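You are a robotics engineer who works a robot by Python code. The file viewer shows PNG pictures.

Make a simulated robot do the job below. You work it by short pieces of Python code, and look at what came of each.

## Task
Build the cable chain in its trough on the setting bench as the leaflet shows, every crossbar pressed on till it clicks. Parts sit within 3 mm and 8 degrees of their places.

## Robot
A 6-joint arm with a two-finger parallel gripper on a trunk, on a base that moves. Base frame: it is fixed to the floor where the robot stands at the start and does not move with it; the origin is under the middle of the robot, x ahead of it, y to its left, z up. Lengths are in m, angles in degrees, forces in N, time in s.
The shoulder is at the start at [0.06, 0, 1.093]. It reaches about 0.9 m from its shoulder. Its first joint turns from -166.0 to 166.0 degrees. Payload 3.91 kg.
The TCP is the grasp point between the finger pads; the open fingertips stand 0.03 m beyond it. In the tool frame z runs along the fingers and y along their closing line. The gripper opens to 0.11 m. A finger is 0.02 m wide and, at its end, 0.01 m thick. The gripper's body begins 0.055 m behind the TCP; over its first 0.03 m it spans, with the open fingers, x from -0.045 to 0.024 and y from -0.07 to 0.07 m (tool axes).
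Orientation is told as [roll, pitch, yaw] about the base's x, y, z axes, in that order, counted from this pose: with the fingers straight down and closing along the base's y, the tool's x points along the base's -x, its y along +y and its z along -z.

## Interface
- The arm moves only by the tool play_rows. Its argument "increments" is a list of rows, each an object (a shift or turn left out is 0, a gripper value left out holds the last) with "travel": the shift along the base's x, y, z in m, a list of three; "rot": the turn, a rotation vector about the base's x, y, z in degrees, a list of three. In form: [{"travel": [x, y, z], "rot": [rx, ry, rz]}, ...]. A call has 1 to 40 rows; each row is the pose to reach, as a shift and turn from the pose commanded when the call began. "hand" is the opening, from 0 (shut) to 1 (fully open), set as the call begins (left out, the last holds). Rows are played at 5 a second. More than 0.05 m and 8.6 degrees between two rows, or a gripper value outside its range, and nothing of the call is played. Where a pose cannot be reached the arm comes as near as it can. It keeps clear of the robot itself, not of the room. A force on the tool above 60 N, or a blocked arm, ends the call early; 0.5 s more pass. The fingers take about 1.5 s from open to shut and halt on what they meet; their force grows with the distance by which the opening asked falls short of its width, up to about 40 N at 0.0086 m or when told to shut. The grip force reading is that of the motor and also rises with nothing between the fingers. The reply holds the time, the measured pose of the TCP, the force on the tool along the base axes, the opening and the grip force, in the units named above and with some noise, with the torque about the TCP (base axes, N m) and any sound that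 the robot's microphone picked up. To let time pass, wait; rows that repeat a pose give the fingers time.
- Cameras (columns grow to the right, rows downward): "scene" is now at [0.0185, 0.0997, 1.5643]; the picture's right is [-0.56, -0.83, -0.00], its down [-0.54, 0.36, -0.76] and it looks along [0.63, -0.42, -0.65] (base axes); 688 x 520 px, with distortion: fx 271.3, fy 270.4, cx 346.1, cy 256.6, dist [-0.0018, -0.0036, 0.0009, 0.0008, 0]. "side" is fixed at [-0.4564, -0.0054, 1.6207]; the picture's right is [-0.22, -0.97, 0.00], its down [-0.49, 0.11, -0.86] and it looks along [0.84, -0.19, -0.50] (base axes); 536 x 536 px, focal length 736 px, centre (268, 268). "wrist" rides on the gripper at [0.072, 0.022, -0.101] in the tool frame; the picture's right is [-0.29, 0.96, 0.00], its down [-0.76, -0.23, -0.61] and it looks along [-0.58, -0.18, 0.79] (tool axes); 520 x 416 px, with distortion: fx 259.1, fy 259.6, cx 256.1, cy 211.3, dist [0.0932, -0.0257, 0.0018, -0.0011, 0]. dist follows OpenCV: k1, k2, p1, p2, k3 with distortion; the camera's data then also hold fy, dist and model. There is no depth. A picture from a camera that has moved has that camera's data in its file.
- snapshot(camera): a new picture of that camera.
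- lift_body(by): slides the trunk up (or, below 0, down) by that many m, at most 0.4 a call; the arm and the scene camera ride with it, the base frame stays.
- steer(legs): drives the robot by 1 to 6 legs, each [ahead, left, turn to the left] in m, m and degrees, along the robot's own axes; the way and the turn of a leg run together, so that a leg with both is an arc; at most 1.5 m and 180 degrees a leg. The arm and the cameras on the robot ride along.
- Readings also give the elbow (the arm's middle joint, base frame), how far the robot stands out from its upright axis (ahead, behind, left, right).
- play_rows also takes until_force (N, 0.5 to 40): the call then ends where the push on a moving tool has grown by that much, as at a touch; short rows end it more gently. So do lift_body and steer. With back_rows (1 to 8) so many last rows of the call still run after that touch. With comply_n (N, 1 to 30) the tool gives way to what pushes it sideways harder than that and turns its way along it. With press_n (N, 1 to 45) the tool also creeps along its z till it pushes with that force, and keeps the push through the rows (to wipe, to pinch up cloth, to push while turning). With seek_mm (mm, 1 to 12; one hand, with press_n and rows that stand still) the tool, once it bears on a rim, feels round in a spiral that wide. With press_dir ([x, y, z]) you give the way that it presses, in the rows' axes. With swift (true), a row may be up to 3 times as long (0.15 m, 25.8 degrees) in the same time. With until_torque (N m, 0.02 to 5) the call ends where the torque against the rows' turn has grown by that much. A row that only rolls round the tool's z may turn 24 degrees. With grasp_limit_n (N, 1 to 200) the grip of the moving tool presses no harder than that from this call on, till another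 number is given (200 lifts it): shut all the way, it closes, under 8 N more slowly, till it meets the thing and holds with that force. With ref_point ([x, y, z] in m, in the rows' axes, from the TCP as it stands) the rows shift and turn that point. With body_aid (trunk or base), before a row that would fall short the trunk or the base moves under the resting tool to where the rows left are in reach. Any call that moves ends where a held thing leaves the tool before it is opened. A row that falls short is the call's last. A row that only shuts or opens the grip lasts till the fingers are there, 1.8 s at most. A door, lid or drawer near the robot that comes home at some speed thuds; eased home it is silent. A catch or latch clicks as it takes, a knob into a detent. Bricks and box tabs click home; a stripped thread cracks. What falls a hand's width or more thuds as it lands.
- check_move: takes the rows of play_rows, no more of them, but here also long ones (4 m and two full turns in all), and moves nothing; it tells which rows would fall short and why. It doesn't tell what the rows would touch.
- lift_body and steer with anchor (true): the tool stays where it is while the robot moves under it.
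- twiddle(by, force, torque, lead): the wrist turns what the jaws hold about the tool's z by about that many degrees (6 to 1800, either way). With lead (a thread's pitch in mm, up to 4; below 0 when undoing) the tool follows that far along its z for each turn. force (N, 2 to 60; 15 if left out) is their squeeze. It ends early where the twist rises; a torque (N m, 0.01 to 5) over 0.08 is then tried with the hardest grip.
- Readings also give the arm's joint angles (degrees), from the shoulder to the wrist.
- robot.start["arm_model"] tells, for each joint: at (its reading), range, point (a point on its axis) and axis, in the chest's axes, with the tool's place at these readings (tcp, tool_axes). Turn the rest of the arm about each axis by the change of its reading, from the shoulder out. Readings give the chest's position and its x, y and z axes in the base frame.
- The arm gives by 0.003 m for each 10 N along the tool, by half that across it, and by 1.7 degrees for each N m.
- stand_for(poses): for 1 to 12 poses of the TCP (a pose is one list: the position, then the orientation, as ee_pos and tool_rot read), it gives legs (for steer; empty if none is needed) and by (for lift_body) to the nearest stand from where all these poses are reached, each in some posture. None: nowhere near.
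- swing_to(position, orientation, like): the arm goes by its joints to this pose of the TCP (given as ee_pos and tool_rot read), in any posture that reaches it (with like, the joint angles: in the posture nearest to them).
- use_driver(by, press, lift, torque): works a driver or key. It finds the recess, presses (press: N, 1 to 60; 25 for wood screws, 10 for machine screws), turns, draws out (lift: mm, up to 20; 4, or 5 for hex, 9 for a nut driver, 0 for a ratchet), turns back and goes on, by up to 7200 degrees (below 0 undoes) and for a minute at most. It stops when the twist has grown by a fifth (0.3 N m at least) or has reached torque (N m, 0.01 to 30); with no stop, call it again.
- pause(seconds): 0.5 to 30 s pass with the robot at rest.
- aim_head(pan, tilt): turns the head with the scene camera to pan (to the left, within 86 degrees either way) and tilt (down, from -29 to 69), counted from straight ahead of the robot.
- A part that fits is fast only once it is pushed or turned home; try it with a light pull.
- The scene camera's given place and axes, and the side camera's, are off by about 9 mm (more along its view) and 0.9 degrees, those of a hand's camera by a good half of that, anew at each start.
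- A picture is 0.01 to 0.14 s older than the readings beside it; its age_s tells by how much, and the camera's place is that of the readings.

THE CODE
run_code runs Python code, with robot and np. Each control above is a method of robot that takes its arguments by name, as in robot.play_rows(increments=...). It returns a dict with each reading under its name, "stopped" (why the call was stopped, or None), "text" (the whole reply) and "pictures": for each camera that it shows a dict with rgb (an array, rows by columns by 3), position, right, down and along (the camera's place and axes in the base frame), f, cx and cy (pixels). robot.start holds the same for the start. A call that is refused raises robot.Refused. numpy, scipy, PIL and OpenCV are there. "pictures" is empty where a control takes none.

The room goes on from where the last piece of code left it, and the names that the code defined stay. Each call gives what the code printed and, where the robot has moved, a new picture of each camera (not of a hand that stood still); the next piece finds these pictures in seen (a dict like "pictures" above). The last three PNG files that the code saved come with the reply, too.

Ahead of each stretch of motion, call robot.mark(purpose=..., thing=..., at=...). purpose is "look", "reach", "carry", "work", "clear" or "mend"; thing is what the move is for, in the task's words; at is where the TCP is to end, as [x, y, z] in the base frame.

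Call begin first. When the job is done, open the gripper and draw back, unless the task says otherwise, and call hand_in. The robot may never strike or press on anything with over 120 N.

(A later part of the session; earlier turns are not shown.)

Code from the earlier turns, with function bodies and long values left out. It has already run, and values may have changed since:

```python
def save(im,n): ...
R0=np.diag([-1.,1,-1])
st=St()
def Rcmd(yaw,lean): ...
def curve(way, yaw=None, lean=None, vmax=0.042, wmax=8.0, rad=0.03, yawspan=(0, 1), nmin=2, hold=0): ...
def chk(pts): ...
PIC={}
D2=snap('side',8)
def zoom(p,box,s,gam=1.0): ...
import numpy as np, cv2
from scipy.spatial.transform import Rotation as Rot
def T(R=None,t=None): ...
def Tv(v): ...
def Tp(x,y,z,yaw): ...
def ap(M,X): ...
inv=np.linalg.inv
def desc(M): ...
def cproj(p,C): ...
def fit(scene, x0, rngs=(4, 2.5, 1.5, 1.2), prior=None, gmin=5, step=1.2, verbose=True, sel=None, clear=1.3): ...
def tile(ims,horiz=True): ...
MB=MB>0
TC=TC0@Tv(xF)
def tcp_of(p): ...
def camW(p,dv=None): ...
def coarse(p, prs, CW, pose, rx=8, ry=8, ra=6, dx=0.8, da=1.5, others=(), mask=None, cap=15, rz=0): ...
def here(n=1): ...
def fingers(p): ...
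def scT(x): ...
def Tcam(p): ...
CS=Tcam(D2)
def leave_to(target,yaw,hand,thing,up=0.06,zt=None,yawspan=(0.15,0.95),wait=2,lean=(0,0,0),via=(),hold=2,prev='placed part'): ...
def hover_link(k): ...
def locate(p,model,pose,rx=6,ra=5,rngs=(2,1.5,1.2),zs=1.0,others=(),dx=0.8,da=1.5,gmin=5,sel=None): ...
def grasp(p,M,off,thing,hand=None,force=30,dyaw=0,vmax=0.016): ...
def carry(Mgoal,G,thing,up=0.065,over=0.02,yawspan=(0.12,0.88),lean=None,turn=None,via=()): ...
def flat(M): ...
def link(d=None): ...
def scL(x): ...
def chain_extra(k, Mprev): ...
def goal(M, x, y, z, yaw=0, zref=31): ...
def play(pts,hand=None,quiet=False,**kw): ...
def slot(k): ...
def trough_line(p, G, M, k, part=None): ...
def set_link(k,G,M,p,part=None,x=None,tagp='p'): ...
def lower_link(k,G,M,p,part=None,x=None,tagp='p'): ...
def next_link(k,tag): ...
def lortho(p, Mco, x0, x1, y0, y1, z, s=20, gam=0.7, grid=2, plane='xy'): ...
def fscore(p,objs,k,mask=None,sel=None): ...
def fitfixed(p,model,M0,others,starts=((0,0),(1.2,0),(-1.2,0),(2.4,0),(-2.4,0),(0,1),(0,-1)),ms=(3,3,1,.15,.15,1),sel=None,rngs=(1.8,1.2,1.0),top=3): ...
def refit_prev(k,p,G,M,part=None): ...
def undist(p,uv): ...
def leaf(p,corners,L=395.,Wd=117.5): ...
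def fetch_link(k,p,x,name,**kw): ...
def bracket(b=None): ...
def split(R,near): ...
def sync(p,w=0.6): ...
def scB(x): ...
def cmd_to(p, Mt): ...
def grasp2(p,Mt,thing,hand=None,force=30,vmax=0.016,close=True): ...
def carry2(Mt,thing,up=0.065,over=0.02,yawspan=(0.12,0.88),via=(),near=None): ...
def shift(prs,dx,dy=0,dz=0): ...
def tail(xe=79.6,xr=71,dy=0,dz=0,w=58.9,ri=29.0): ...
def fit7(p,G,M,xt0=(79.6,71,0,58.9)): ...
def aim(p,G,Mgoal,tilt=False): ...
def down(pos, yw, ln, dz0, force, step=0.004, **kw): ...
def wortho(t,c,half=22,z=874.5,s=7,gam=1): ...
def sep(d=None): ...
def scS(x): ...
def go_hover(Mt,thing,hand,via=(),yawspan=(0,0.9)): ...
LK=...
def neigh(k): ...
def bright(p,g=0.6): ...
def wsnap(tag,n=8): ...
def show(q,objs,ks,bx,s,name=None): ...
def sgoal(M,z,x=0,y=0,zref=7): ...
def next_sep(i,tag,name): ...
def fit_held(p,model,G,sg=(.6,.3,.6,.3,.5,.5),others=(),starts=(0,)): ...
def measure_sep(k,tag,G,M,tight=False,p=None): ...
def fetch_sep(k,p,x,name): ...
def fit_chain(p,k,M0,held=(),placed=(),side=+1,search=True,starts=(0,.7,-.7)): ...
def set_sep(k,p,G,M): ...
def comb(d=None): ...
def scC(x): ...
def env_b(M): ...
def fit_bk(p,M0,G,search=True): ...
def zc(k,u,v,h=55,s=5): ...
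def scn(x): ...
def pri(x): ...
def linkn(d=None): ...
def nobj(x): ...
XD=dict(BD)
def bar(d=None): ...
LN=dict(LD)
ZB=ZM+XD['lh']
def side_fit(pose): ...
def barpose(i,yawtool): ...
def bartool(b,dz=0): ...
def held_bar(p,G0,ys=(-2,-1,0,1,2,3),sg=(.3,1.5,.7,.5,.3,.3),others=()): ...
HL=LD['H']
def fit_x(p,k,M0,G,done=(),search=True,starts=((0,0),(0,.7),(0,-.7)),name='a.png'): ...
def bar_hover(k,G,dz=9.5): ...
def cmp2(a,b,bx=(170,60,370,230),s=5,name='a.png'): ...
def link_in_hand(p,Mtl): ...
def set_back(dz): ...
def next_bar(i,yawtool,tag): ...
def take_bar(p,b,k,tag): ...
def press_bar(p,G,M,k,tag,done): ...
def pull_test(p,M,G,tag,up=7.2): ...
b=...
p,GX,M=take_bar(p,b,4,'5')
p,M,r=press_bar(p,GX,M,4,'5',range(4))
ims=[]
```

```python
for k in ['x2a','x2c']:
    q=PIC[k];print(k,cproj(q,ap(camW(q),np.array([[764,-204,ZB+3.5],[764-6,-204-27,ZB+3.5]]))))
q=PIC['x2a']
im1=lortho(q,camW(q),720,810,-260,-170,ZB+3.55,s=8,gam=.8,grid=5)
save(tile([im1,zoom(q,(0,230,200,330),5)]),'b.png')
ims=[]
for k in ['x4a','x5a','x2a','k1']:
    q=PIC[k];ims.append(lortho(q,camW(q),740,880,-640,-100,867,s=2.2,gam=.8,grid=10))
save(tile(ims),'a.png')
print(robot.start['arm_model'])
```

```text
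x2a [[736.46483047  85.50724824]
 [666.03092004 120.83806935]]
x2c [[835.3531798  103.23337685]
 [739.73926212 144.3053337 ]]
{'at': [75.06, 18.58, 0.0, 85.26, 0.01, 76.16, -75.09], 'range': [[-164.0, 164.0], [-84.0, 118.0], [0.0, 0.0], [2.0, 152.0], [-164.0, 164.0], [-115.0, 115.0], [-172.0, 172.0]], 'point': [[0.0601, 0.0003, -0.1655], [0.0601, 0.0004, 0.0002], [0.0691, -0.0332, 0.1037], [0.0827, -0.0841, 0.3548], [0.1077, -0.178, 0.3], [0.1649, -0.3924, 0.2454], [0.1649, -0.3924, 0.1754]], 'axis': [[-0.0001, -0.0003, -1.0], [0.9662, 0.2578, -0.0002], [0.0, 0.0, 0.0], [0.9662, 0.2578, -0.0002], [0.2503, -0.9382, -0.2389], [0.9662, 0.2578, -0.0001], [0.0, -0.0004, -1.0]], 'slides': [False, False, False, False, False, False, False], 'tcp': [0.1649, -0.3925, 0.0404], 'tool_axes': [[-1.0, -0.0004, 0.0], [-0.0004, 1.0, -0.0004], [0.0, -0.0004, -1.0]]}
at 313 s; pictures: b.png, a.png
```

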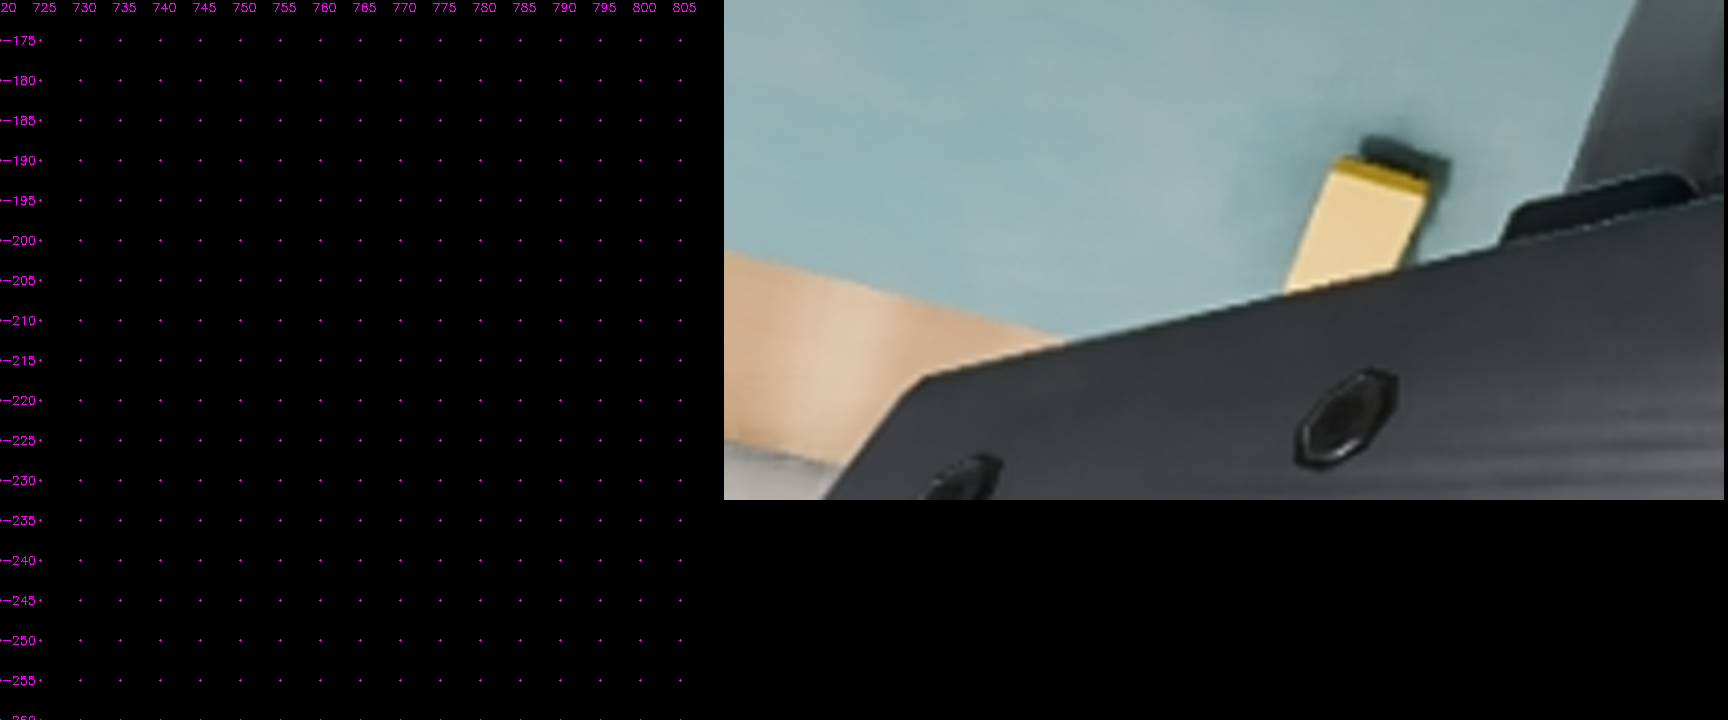

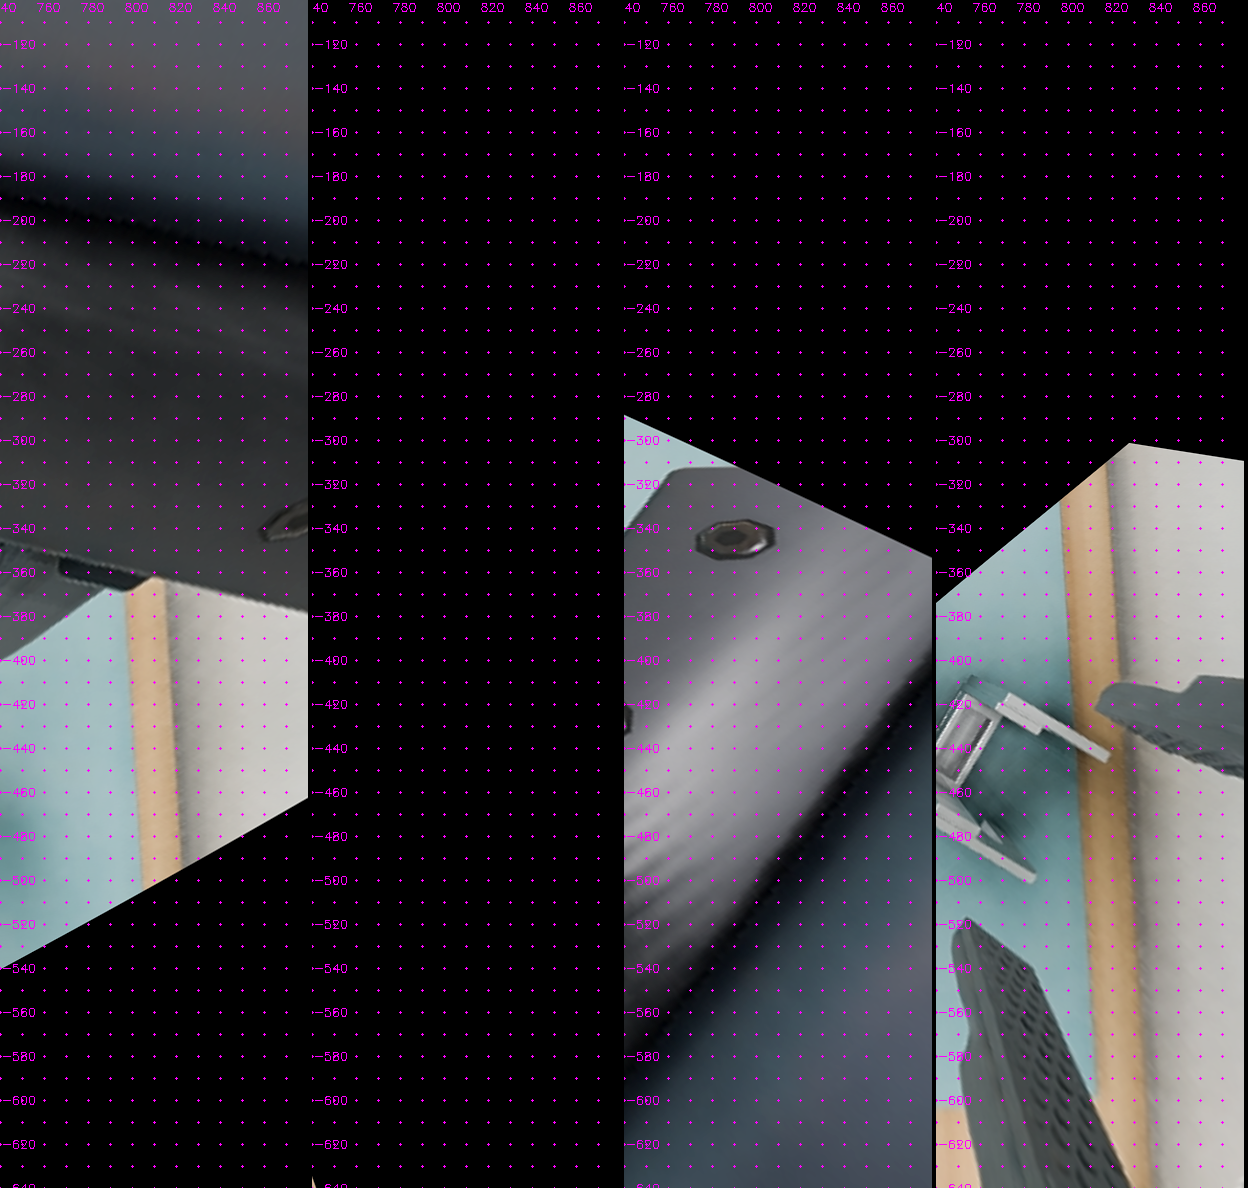

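```python
TH=21.;ZC=0.6
def Ry(a): return T(Rot.from_euler('y',a,degrees=True).as_matrix())
def endtool(b,back=0,th=None): return Tp(*b)@Tp(0,0,ZC,0)@Ry(-(TH if th is None else th))@Tp(0,0,30.3+back,0)@T(R0)
def wallgap(Mt,xw=806.):
    P=np.array([[x,y,z] for x in(-45,24) for y in(-70,70) for z in(-55,-85)]+[[x,y,z] for x in(-10.3,10.3) for y in(-52,52) for z in(30.3,-45)]+[[x,y,-100] for x in(-55,55) for y in(-75,75)],float)
    W=ap(Mt,P);n=np.array([np.cos(np.radians(3.5)),np.sin(np.radians(3.5))]);d=(np.array([xw,-204])-W[:,:2])@n
    return d[:8].min().round(1),d[8:16].min().round(1),d[16:].min().round(1)
b5=np.array([764,-204,ZB,-12.4])
for back in (0,55):
    Mt=endtool(b5,back);yw,ln=split(Mt[:3,:3],0);print(Mt[:3,3].round(1),round(yw,1),ln.round(1),wallgap(Mt))
    print(chk(curve([[st.p[0],st.p[1],0.98],Mt[:3,3]/1000],yaw=yw,lean=ln)))
GE0=inv(endtool(b5))@Tp(*b5)
Mt=goal(LK[5],0,0,HL,180,zref=HL)@inv(GE0);yw,ln=split(Mt[:3,:3],90);print(Mt[:3,3].round(1),yw,ln,chk(curve([Mt[:3,3]/1000],yaw=yw,lean=ln)))
# the wall's foot and the crossbar in the early side picture
q=D2;save(lortho(q,CS,740,860,-330,-150,871,s=6,gam=1,grid=10),'a.png')
```

```text
[ 753.4 -201.7  904.3] -12.4 [ -4.5 -20.5  -0. ] (np.float64(11.7), np.float64(18.4), np.float64(16.9))
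True
[ 734.1 -197.4  955.6] -12.4 [ -4.5 -20.5  -0. ] (np.float64(30.7), np.float64(37.4), np.float64(35.9))
True
[542.6 -63.2 933.1] 93.59999999999997 [20.9585613   1.31860091  0.        ] True
at 313 s; pictures: scene, wrist, side, a.png
```

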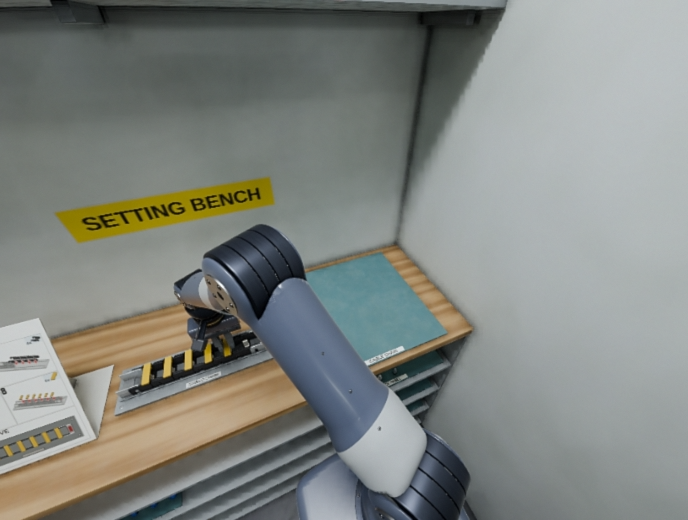

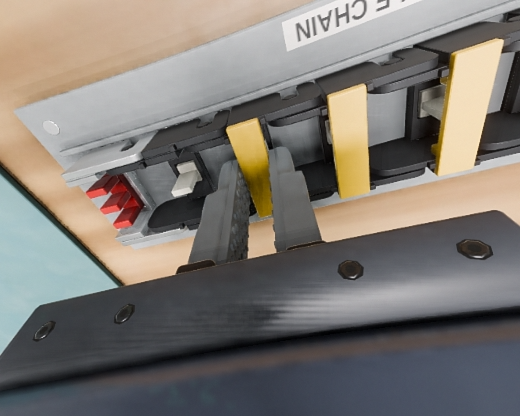

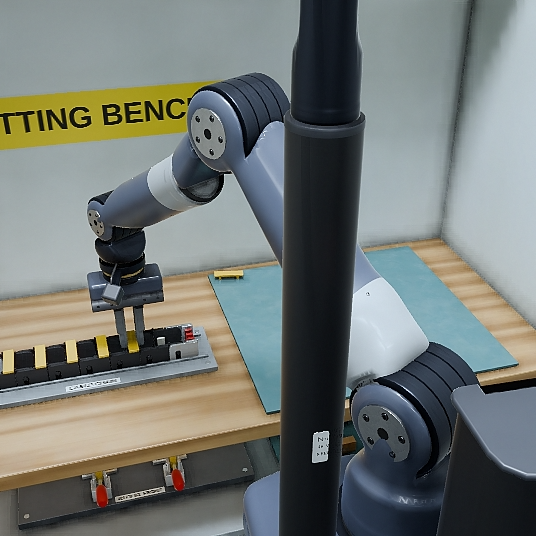

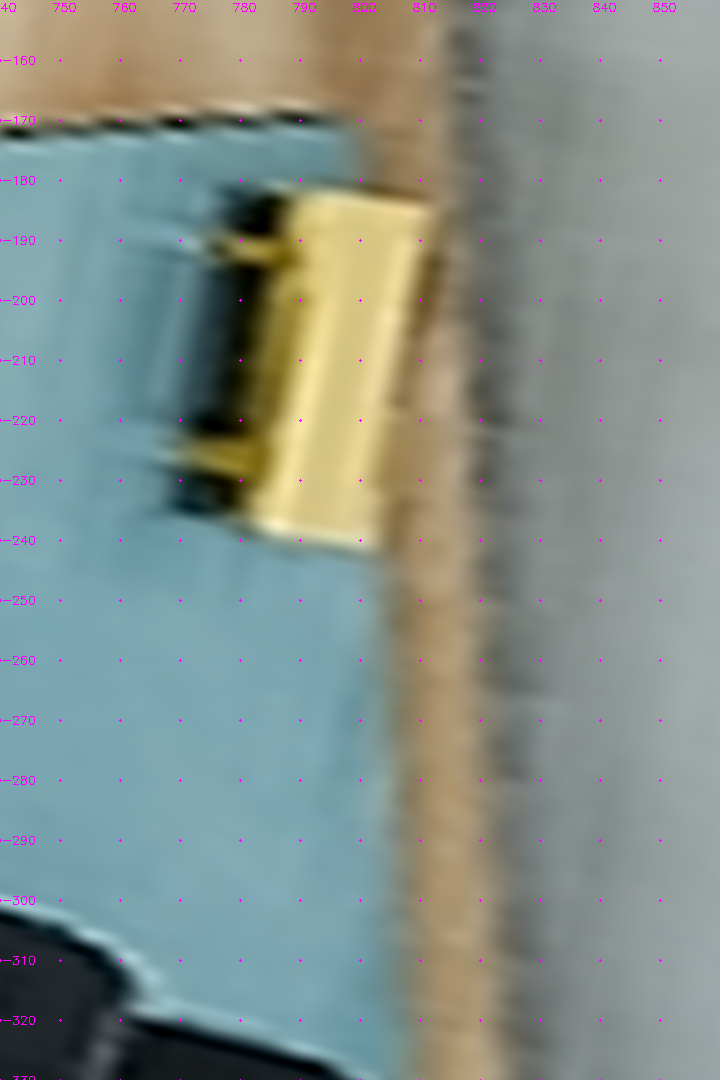

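```python
TH=23.
def pose_of(pt): return T(Rcmd(pt[1],pt[2]))+np.c_[np.zeros((4,3)),np.r_[np.array(pt[0])*1000,0]]
ok=pull_test(p,M,GX,'5')
if ok:
    r=set_back(2.9)
    Mt=endtool(b5,55);yw,ln=split(Mt[:3,:3],0);t=Mt[:3,3]/1000
    pts=curve([[st.p[0],st.p[1],st.p[2]+0.045],t],yaw=yw,lean=ln,rad=0.035,yawspan=(0.2,0.9))
    g=min(min(wallgap(pose_of(a),803.)) for a in pts);print('least wall gap',g);assert g>20
    r=leave_to(t,yw,0.26,'yellow crossbar',up=0.045,lean=ln,yawspan=(0.2,0.9))
    p=wsnap('x6a');b=locate(p,bar(),b5,rx=8,ra=5,zs=.4);show(p,locate.sc[1],[0],(170,60,340,210),6,'a.png')
    save(lortho(p,camW(p),730,830,-280,-130,867.5,s=6,gam=1,grid=5),'c.png')
```

```text
time_s: 313.7 | ee_pos: [0.5395, -0.0037, 0.9339] | tool_rot: [-0.2, 0.3, 3.8] | force: [-0.2, 0.8, -0.6] | moment: [0.0, -0.03, -0.01] | finger_gap: 0.0149 | grip_force: 39.9 | joint angles: [-33.3, 51.0, 0.0, 71.4, -0.1, 57.9, 29.5] | joints allow a turn about the tool's z of: [140.0, -200.0]
 rose 2.4 link score by drop [0.55 0.39 0.33 0.25]
time_s: 314.4 | ee_pos: [0.5411, -0.0052, 0.932] | tool_rot: [-0.2, 0.2, 3.8] | force: [1.2, 1.1, 2.8] | moment: [-0.04, -0.06, 0.0] | finger_gap: 0.0149 | grip_force: 39.8 | joint angles: [-33.3, 51.2, 0.0, 71.4, -0.2, 57.6, 29.5] | joints allow a turn about the tool's z of: [140.0, -200.0]
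least wall gap 32.6
time_s: 317.8 | ee_pos: [0.7323, -0.197, 0.9558] | tool_rot: [-0.2, -22.8, -12.2] | force: [-0.1, -0.2, 0.7] | mean force: [0.29, 0.26, 0.24] | moment: [-0.05, -0.03, 0.01] | finger_gap: 0.0286 | grip_force: 0.0 | joint angles: [-11.8, 55.6, 0.0, 60.9, -13.6, 43.3, 32.3] | joints allow a turn about the tool's z of: [140.0, -200.0]
fit: v0k0 n247 0.25
 located [ 765.16 -202.74  875.35   -8.57] sd [0.24 0.11 0.27 0.17] off guess [ 1.2  1.3 -0.1  3.8] score 14.0
at 318 s; pictures: scene, wrist, side, b.png, a.png, c.png
```

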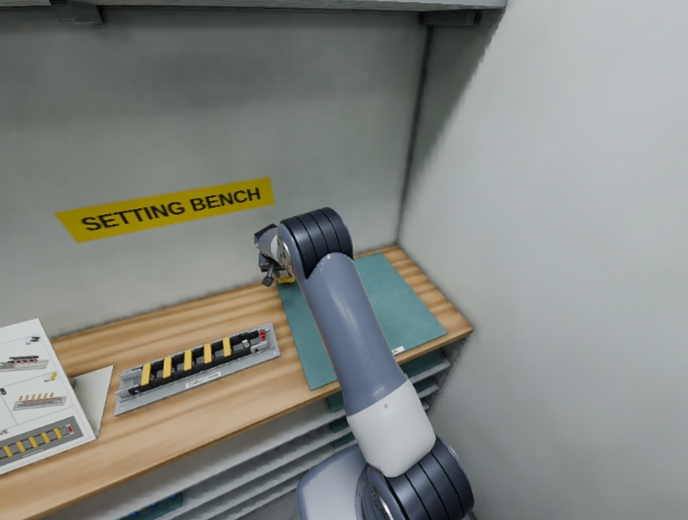

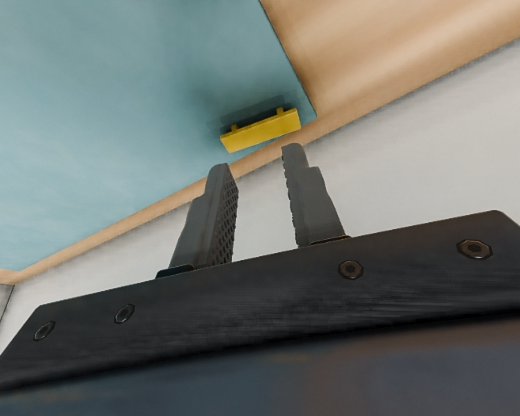

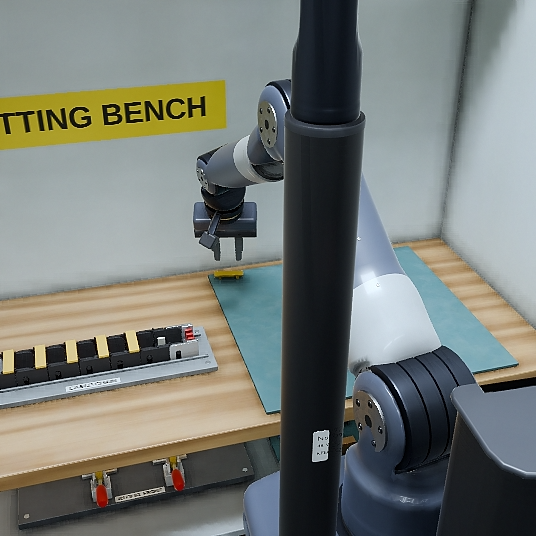

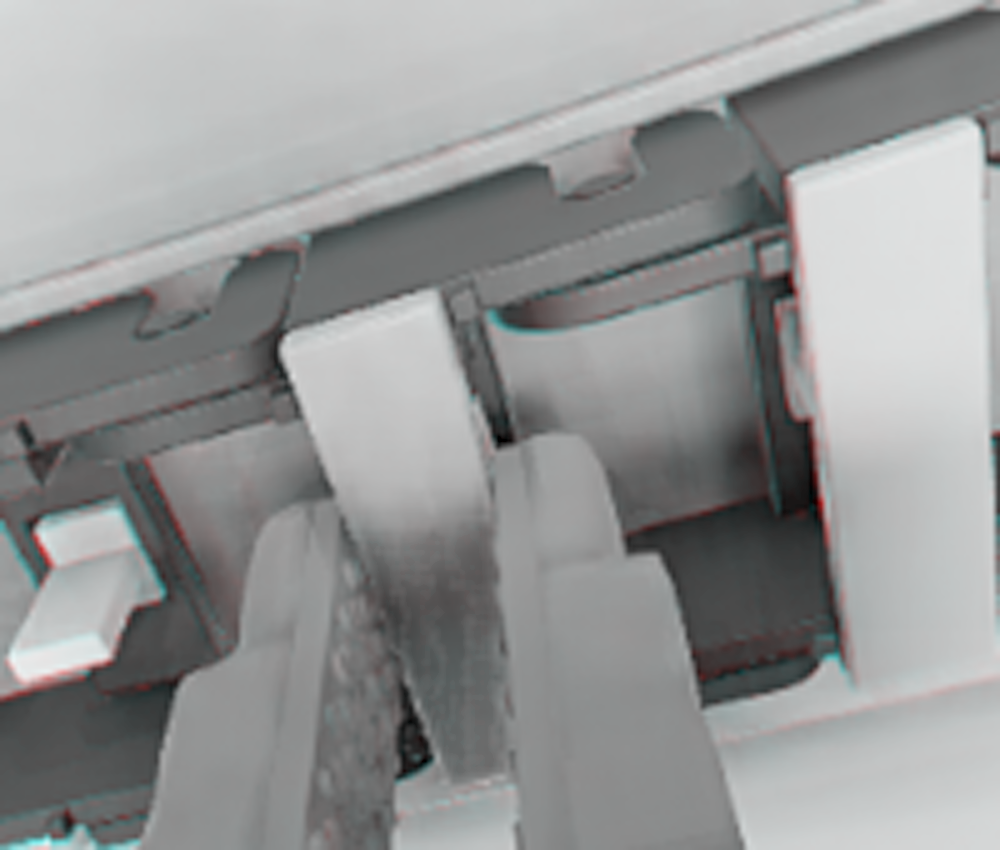

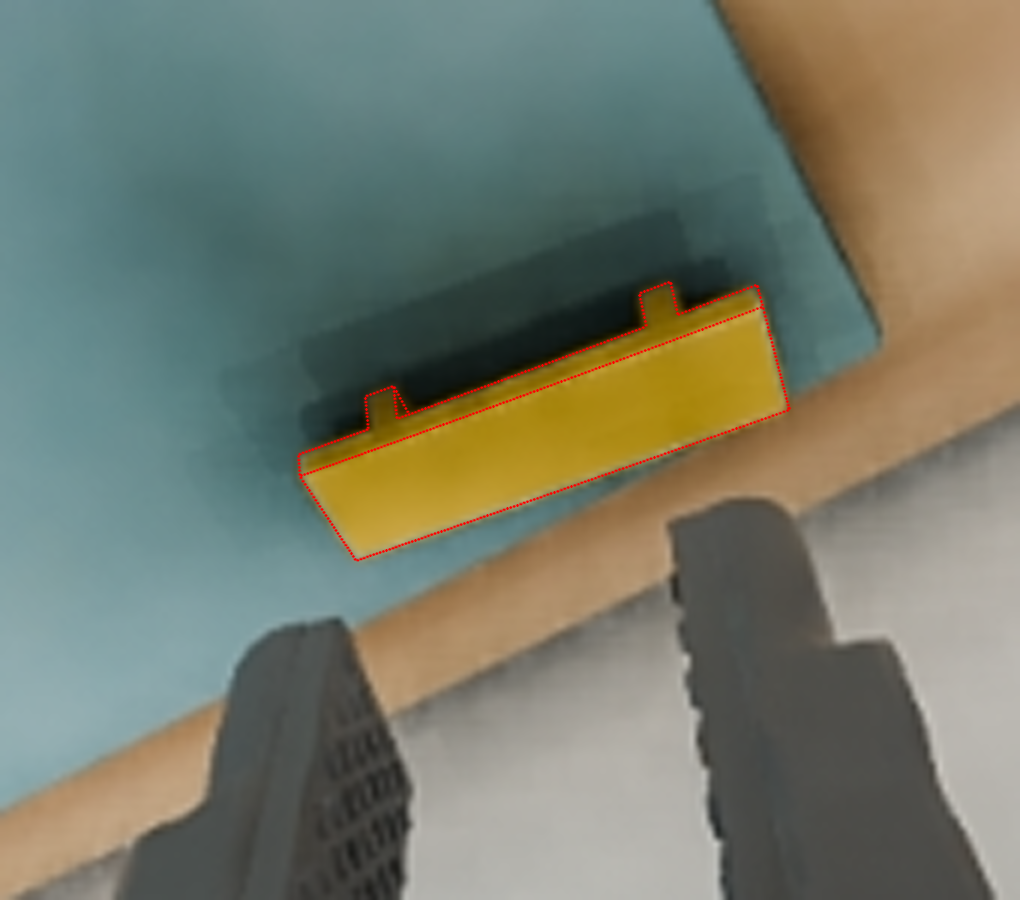

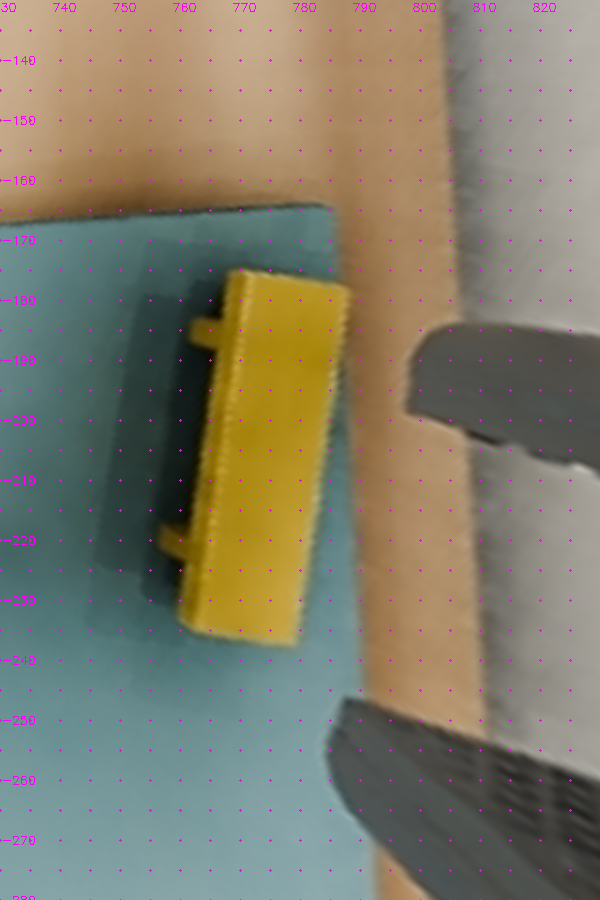

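```python
TH=19.;ZC=0.5
Mt=endtool(b);print(wallgap(Mt,807.))
r=grasp2(p,Mt,'yellow crossbar',hand=0.63,vmax=0.011,close=False)
p=wsnap('x6b');b2=locate(p,bar(),b,rx=3,ra=2,zs=1.5,dx=.5,da=1)
E=inv(Tp(*b2))@tcp_of(p)@Tp(0,0,30.3,0);print('tip centre in bar frame',E[:3,3].round(2))
show(p,locate.sc[1],[0],(160,90,370,230),6,'a.png')
```

```text
(np.float64(12.6), np.float64(21.3), np.float64(16.6))
time_s: 319.6 | ee_pos: [0.753, -0.2029, 0.9038] | tool_rot: [0.1, -18.8, -8.7] | force: [0.4, 0.0, 0.8] | moment: [0.04, 0.02, -0.02] | finger_gap: 0.0688 | grip_force: 0.1 | joint angles: [-10.0, 64.3, 0.0, 52.4, -8.2, 45.7, 23.4] | joints allow a turn about the tool's z of: [150.0, -190.0]
fit: v0k0 n319 0.39
 located [ 763.85 -203.22  874.64   -8.48] sd [0.21 0.1  0.21 0.15] off guess [-1.3 -0.5 -0.7  0.1] score 12.7
tip centre in bar frame [-0.9  -0.59  0.4 ]
at 320 s; pictures: scene, wrist, side, a.png
```

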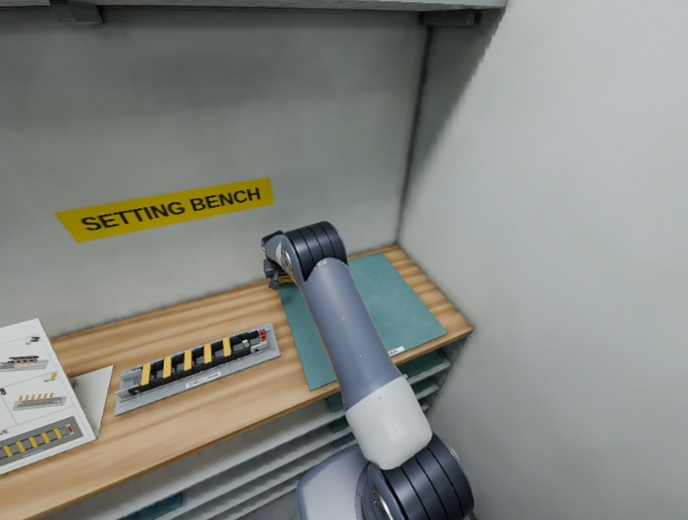

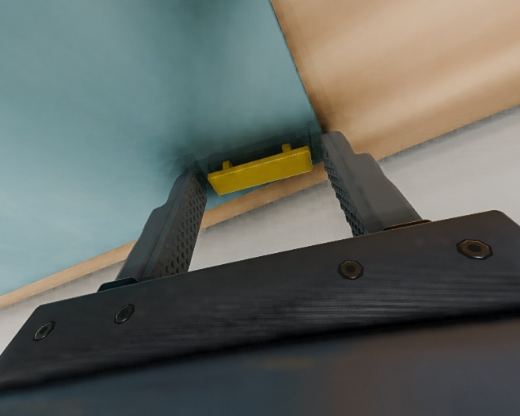

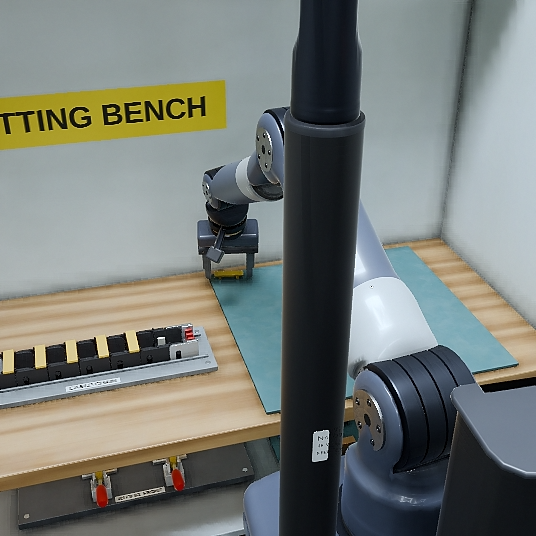

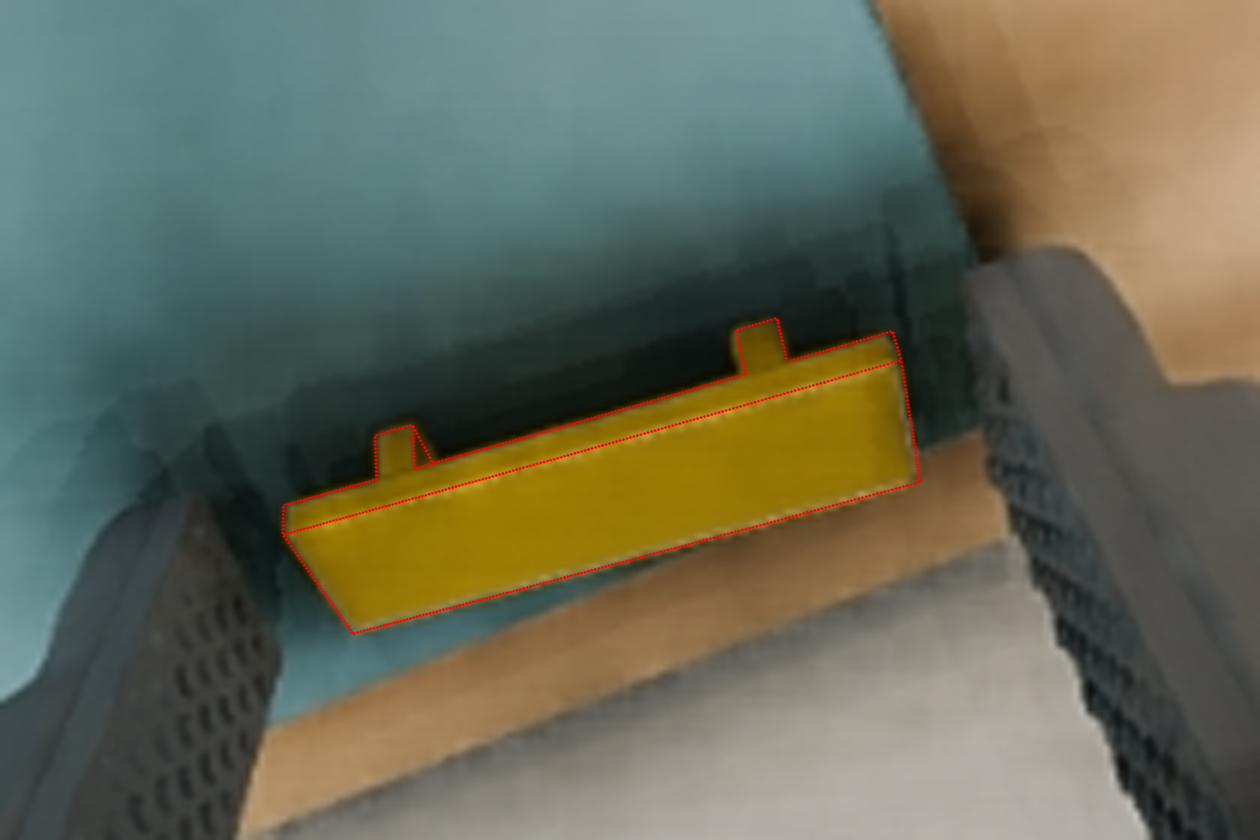

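```python
GE0=inv(tcp_of(p))@Tp(*b2)
r=play(here(1),hand=0,grasp_limit_n=22)
p=wsnap('x6c')
def held_any(p,G0,starts,sg,others=()):
    res=[];m=bar();oth=[fingers(p)]+list(others)
    for s in starts:
        x0=np.zeros(6);x0[:3]=s
        x,sd=fit(lambda x:[(p,[(m,inv(TC)@G0@Tv(x))]+oth,[0],MB)],x0,rngs=(1.4,1.1,1.0),step=.6,prior=lambda x:x/np.array(sg)*.6,verbose=False,gmin=4)
        res.append((fscore(p,[(m,inv(TC)@G0@Tv(x))]+oth,0),x,sd))
    res.sort(key=lambda a:-a[0])
    for a in res[:4]: print('  ',round(float(a[0]),3),a[1].round(2),a[2].round(2))
    return G0@Tv(res[0][1])
GE=held_any(p,GE0,[(0,-.6,0),(1,-.6,0),(-1,-.6,0),(0,-.6,1),(0,-.6,-1)],(.4,.8,.3,.3,1.,.5))
print('tip centre in bar frame',(inv(GE)@Tp(0,0,30.3,0))[:3,3].round(2))
show(p,[(bar(),inv(TC)@GE),fingers(p)],[0],(180,110,350,220),8,'a.png')
```

```text
time_s: 320.9 | ee_pos: [0.7533, -0.2024, 0.9039] | tool_rot: [-0.1, -18.7, -8.5] | force: [-0.1, 0.3, -0.8] | mean force: [-0.02, -0.1, 0.01] | moment: [-0.01, 0.04, 0.01] | finger_gap: 0.0559 | grip_force: 19.5 | joint angles: [-10.1, 64.4, 0.0, 52.0, -8.3, 46.2, 23.5] | joints allow a turn about the tool's z of: [150.0, -190.0]
   0.789 [ 0.5  -0.43  0.23  0.08 -1.96 -0.43] [0.19 0.08 0.17 0.23 0.24 0.24]
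   0.789 [ 0.5  -0.43  0.23  0.08 -1.96 -0.43] [0.19 0.08 0.17 0.23 0.24 0.24]
   0.789 [ 0.5  -0.43  0.23  0.08 -1.96 -0.43] [0.19 0.08 0.17 0.23 0.24 0.24]
   0.536 [ 0.48 -0.33 -0.36  0.13  1.05 -0.27] [0.2  0.08 0.18 0.24 0.26 0.27]
tip centre in bar frame [-1.39 -0.17  0.22]
at 321 s; pictures: scene, wrist, side, a.png
```

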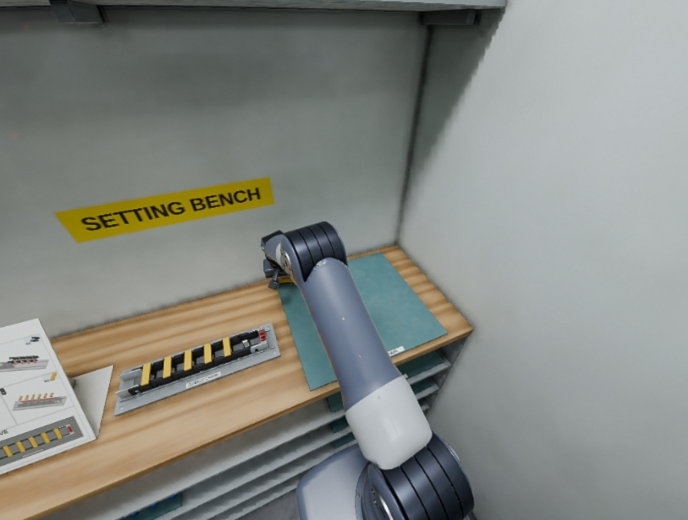

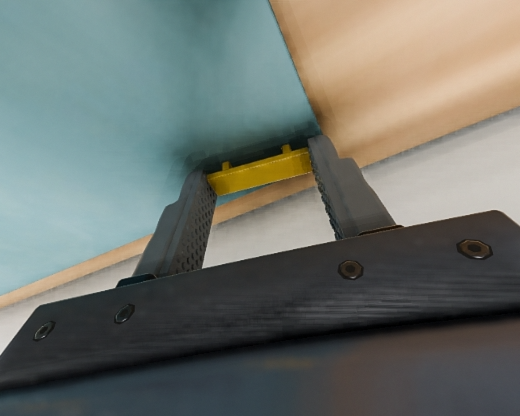

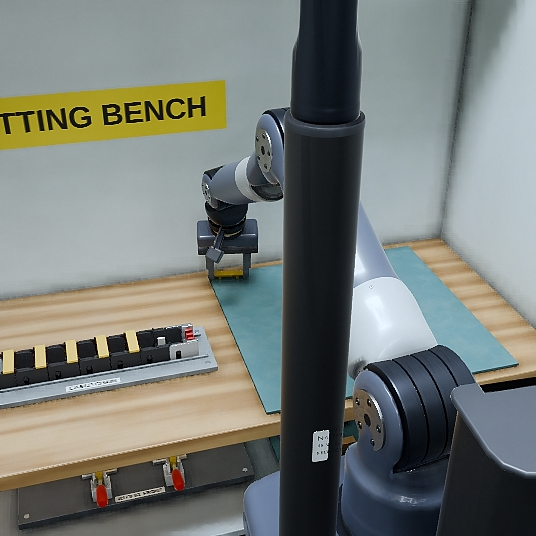

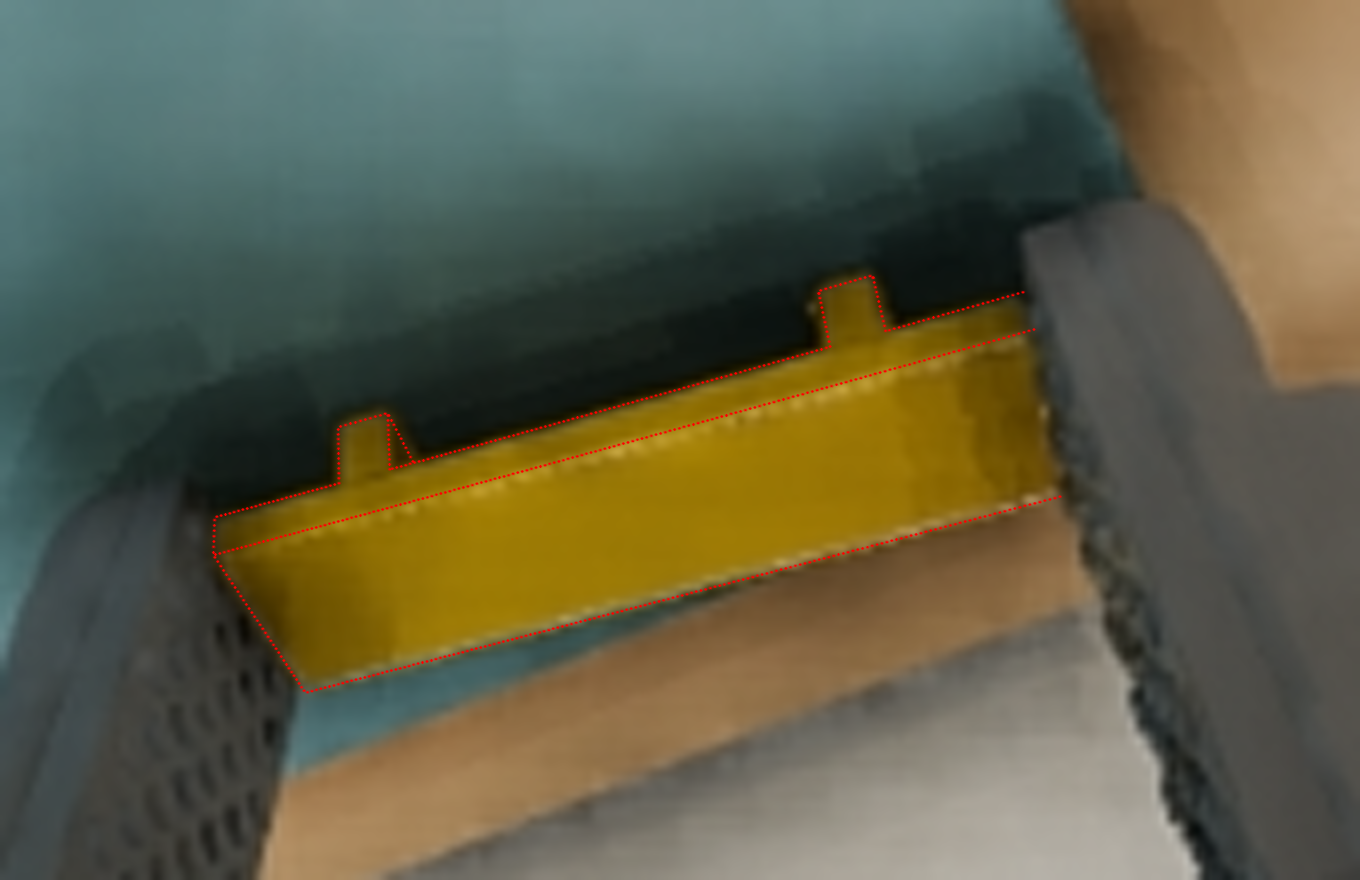

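```python
def fw(x):
    d=dict(XD);d['w']+=x[6];d['lw']+=x[6];d['t']+=x[7];d['lh']+=x[8];d['y0']+=x[9];d['y1']+=x[10];return d
pb=PIC['x6b']
x,sd=fit(lambda x:[(pb,[(bar(fw(x)),inv(TC)@GE0@Tv(x[:6])),fingers(pb)],[0],MB)],np.zeros(11),rngs=(1.4,1.1,1.),step=.5,prior=lambda x:x/np.array([1,1,1,.2,.2,.4,.3,.3,.3,.4,.4])*.6,gmin=4)
print(x.round(2),sd.round(2))
GE=held_any(p,GE0,[(0,-.6,0),(.5,-.6,.3)],(.5,.8,.4,.2,.15,.5))
print('tip centre in bar frame',(inv(GE)@Tp(0,0,30.3,0))[:3,3].round(2))
Mt=goal(LK[5],0,0,HL+10,180,zref=HL)@inv(GE);yw,ln=split(Mt[:3,:3],90);t=Mt[:3,3]/1000
way=[st.p+[-0.025,0.004,0.065],t+[0,0,0.024],t]
pts=curve(way,yaw=yw,lean=ln,rad=0.035,yawspan=(0.2,0.88),hold=2)
print(len(pts),t,yw,ln,[float(min(wallgap(pose_of(a),807.))) for a in pts],chk(pts))
print([round(float((pose_of(a)@GE)[2,3]),0) for a in pts])
```

```text
fit: v0k0 n771 0.19
[ 0.13 -0.07  0.18  0.05 -0.07 -0.02  0.28 -0.43  0.19 -0.47 -0.17] [0.18 0.05 0.18 0.17 0.2  0.18 0.04 0.05 0.11 0.09 0.11]
   0.7 [-0.06 -0.23  0.71  0.02 -0.28 -0.36] [0.2  0.09 0.19 0.18 0.13 0.2 ]
   0.698 [-0.07 -0.23  0.72  0.03 -0.27 -0.37] [0.2  0.09 0.19 0.18 0.13 0.2 ]
tip centre in bar frame [-0.83 -0.36 -0.31]
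26 [ 0.54299175 -0.06279414  0.94267342] 93.80645352597355 [18.44790538  1.30664254  0.        ] [14.0, 15.5, 18.0, 21.6, 26.2, 34.8, 50.1, 64.9, 68.3, 72.0, 76.1, 81.6, 88.5, 96.9, 106.9, 118.5, 131.7, 146.3, 161.1, 173.2, 179.0, 179.3, 179.3, 179.3, 179.3, 179.3] True
[877.0, 881.0, 887.0, 897.0, 908.0, 922.0, 933.0, 939.0, 939.0, 939.0, 939.0, 938.0, 938.0, 938.0, 938.0, 938.0, 938.0, 938.0, 937.0, 934.0, 927.0, 920.0, 916.0, 914.0, 914.0, 914.0]
at 321 s; pictures: scene, wrist, side
```

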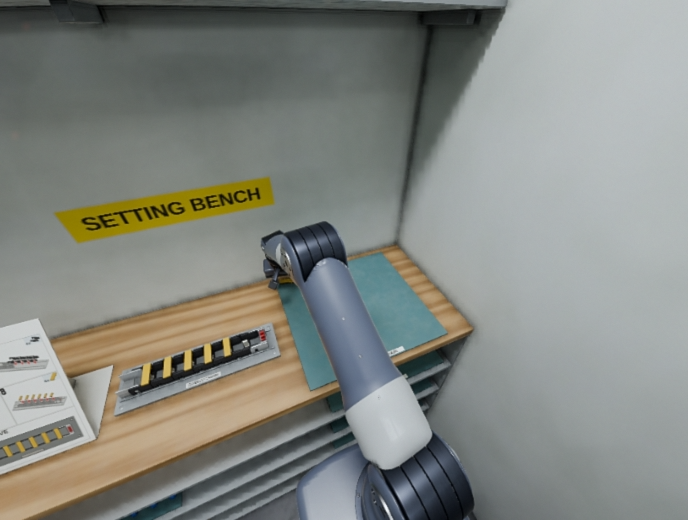

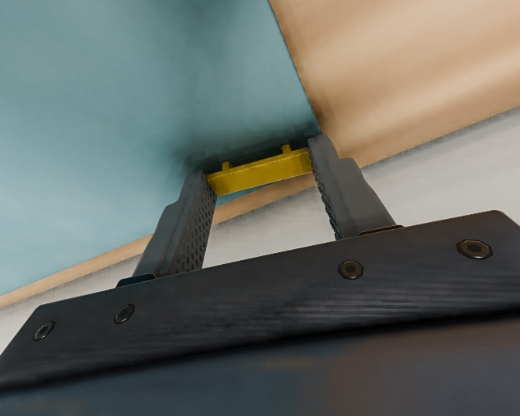

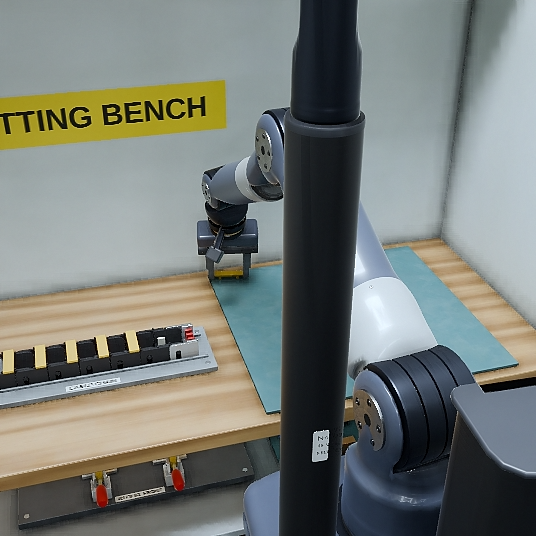

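```python
robot.mark(purpose="carry",thing="yellow crossbar",at=t.round(4).tolist())
r=play(pts)
XD0=dict(XD);XD=fw(x)
p=wsnap('y6a')
GE=held_any(p,GE,[(0,0,0),(.5,0,-.5),(-.5,0,.5)],(.5,.5,.5,.2,.6,.4))
print('tip centre in bar frame',(inv(GE)@Tp(0,0,30.3,0))[:3,3].round(2))
def fit_e(p,M0,held=(),placed=(),search=True,starts=((0,0),(.7,0),(-.7,0)),name='a.png',bx=(140,50,390,240)):
    q=bright(p,.7);C=camW(p);lk=linkn(LN)
    def objs(M,r):
        Mp=M@Tp(-47.3+r[0],r[1],0,r[2]);Mn=M@Tp(47.55+r[3],r[4],0,r[5])
        return [(lk,C@M),(lk,C@Mp),(bracket(),C@Mn),(bar(),C@Mp@Tp(0,0,HL,0))]+[(a,inv(TC)@G) for a,G in held]+[(a,C@M@G) for a,G in placed]+[(sep(),C@M@Tp(0,0,2.9,0)),(comb(),C@Mn@Tp(0,0,3.3,0)),fingers(p),(sep(),C@Mp@Tp(0,0,2.9,0)),(tail(),C@M),(lk,C@Mp@Tp(-47.7,0,0,0)),(bar(),C@Mp@Tp(-47.7,0,HL,0))]
    M=flat(M0)
    if search: M=Tp(*coarse(q,lk+shift(bracket(),47.55,0),C,desc(M)[[0,1,2,5]],rx=3.2,ry=3.2,ra=0,dx=.4,rz=1,others=objs(M,np.zeros(6))[3:],mask=MB))
    sg=np.array([3,3,1,.15,.15,.5,.3,.3,.3,.3,.3,.3]);res=[]
    for s in starts:
        x0=np.zeros(12);x0[:2]=s
        x,sd=fit(lambda x:[(q,objs(M@Tv(x[:6]),x[6:]),[0,1,2,3],MB)],x0,rngs=(1.4,1.1,1.0),prior=lambda x:x/sg*.6,gmin=4,verbose=False,step=1.2)
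        o=objs(M@Tv(x[:6]),x[6:]);res.append((fscore(q,o,0)*2+fscore(q,o,1)+fscore(q,o,2),x,sd))
    res.sort(key=lambda a:-a[0]);x=res[0][1];M=M@Tv(x[:6]);o=objs(M,x[6:]);fit_e.o=(q,o)
    print(' link',desc(M),'rel',x[6:].round(2),'sd',res[0][2][:3].round(2),'starts',[(round(float(a),2),b[:3].round(1).tolist()) for a,b,_ in res])
    for a,G in held: print(' bar in seat (frame turned 180)',desc(inv(goal(M,0,0,HL,180,zref=HL))@tcp_of(p)@G))
    if name: show(q,o,[4,0,1,2,3],bx,6,name)
    return M
M=fit_e(p,LK[5],held=[(bar(),GE)])
```

```text
time_s: 326.2 | ee_pos: [0.5433, -0.0634, 0.9434] | tool_rot: [-0.2, -18.4, 93.6] | force: [-0.5, 0.1, -1.0] | mean force: [0.37, 0.16, 0.12] | moment: [-0.02, 0.02, 0.01] | finger_gap: 0.0559 | grip_force: 19.5 | joint angles: [-20.5, 45.1, 0.0, 83.1, 23.7, 48.6, -88.5] | joints allow a turn about the tool's z of: [260.0, -80.0]
   0.705 [ 0.32 -0.09  0.08  0.06  1.54 -0.11] [0.21 0.08 0.2  0.17 0.22 0.2 ]
   0.704 [ 0.32 -0.1   0.08  0.06  1.54 -0.11] [0.21 0.08 0.2  0.17 0.22 0.2 ]
   0.704 [ 0.32 -0.1   0.08  0.06  1.54 -0.11] [0.21 0.08 0.2  0.17 0.22 0.2 ]
tip centre in bar frame [-1.14 -0.27 -0.42]
 link [542.92 -53.43 872.77  -0.14  -0.07 -86.2 ] rel [ 0.32 -0.03 -0.03 -0.27  0.08 -0.15] sd [0.08 0.06 0.1 ] starts [(2.41, [0.6, -0.2, 0.8]), (2.38, [0.6, -0.2, 0.7]), (2.03, [0.6, -0.2, 1.0])]
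 bar in seat (frame turned 180) [ 0.76  0.05 10.79 -0.13  1.63 -0.57]
at 326 s; pictures: scene, wrist, side, a.png
```

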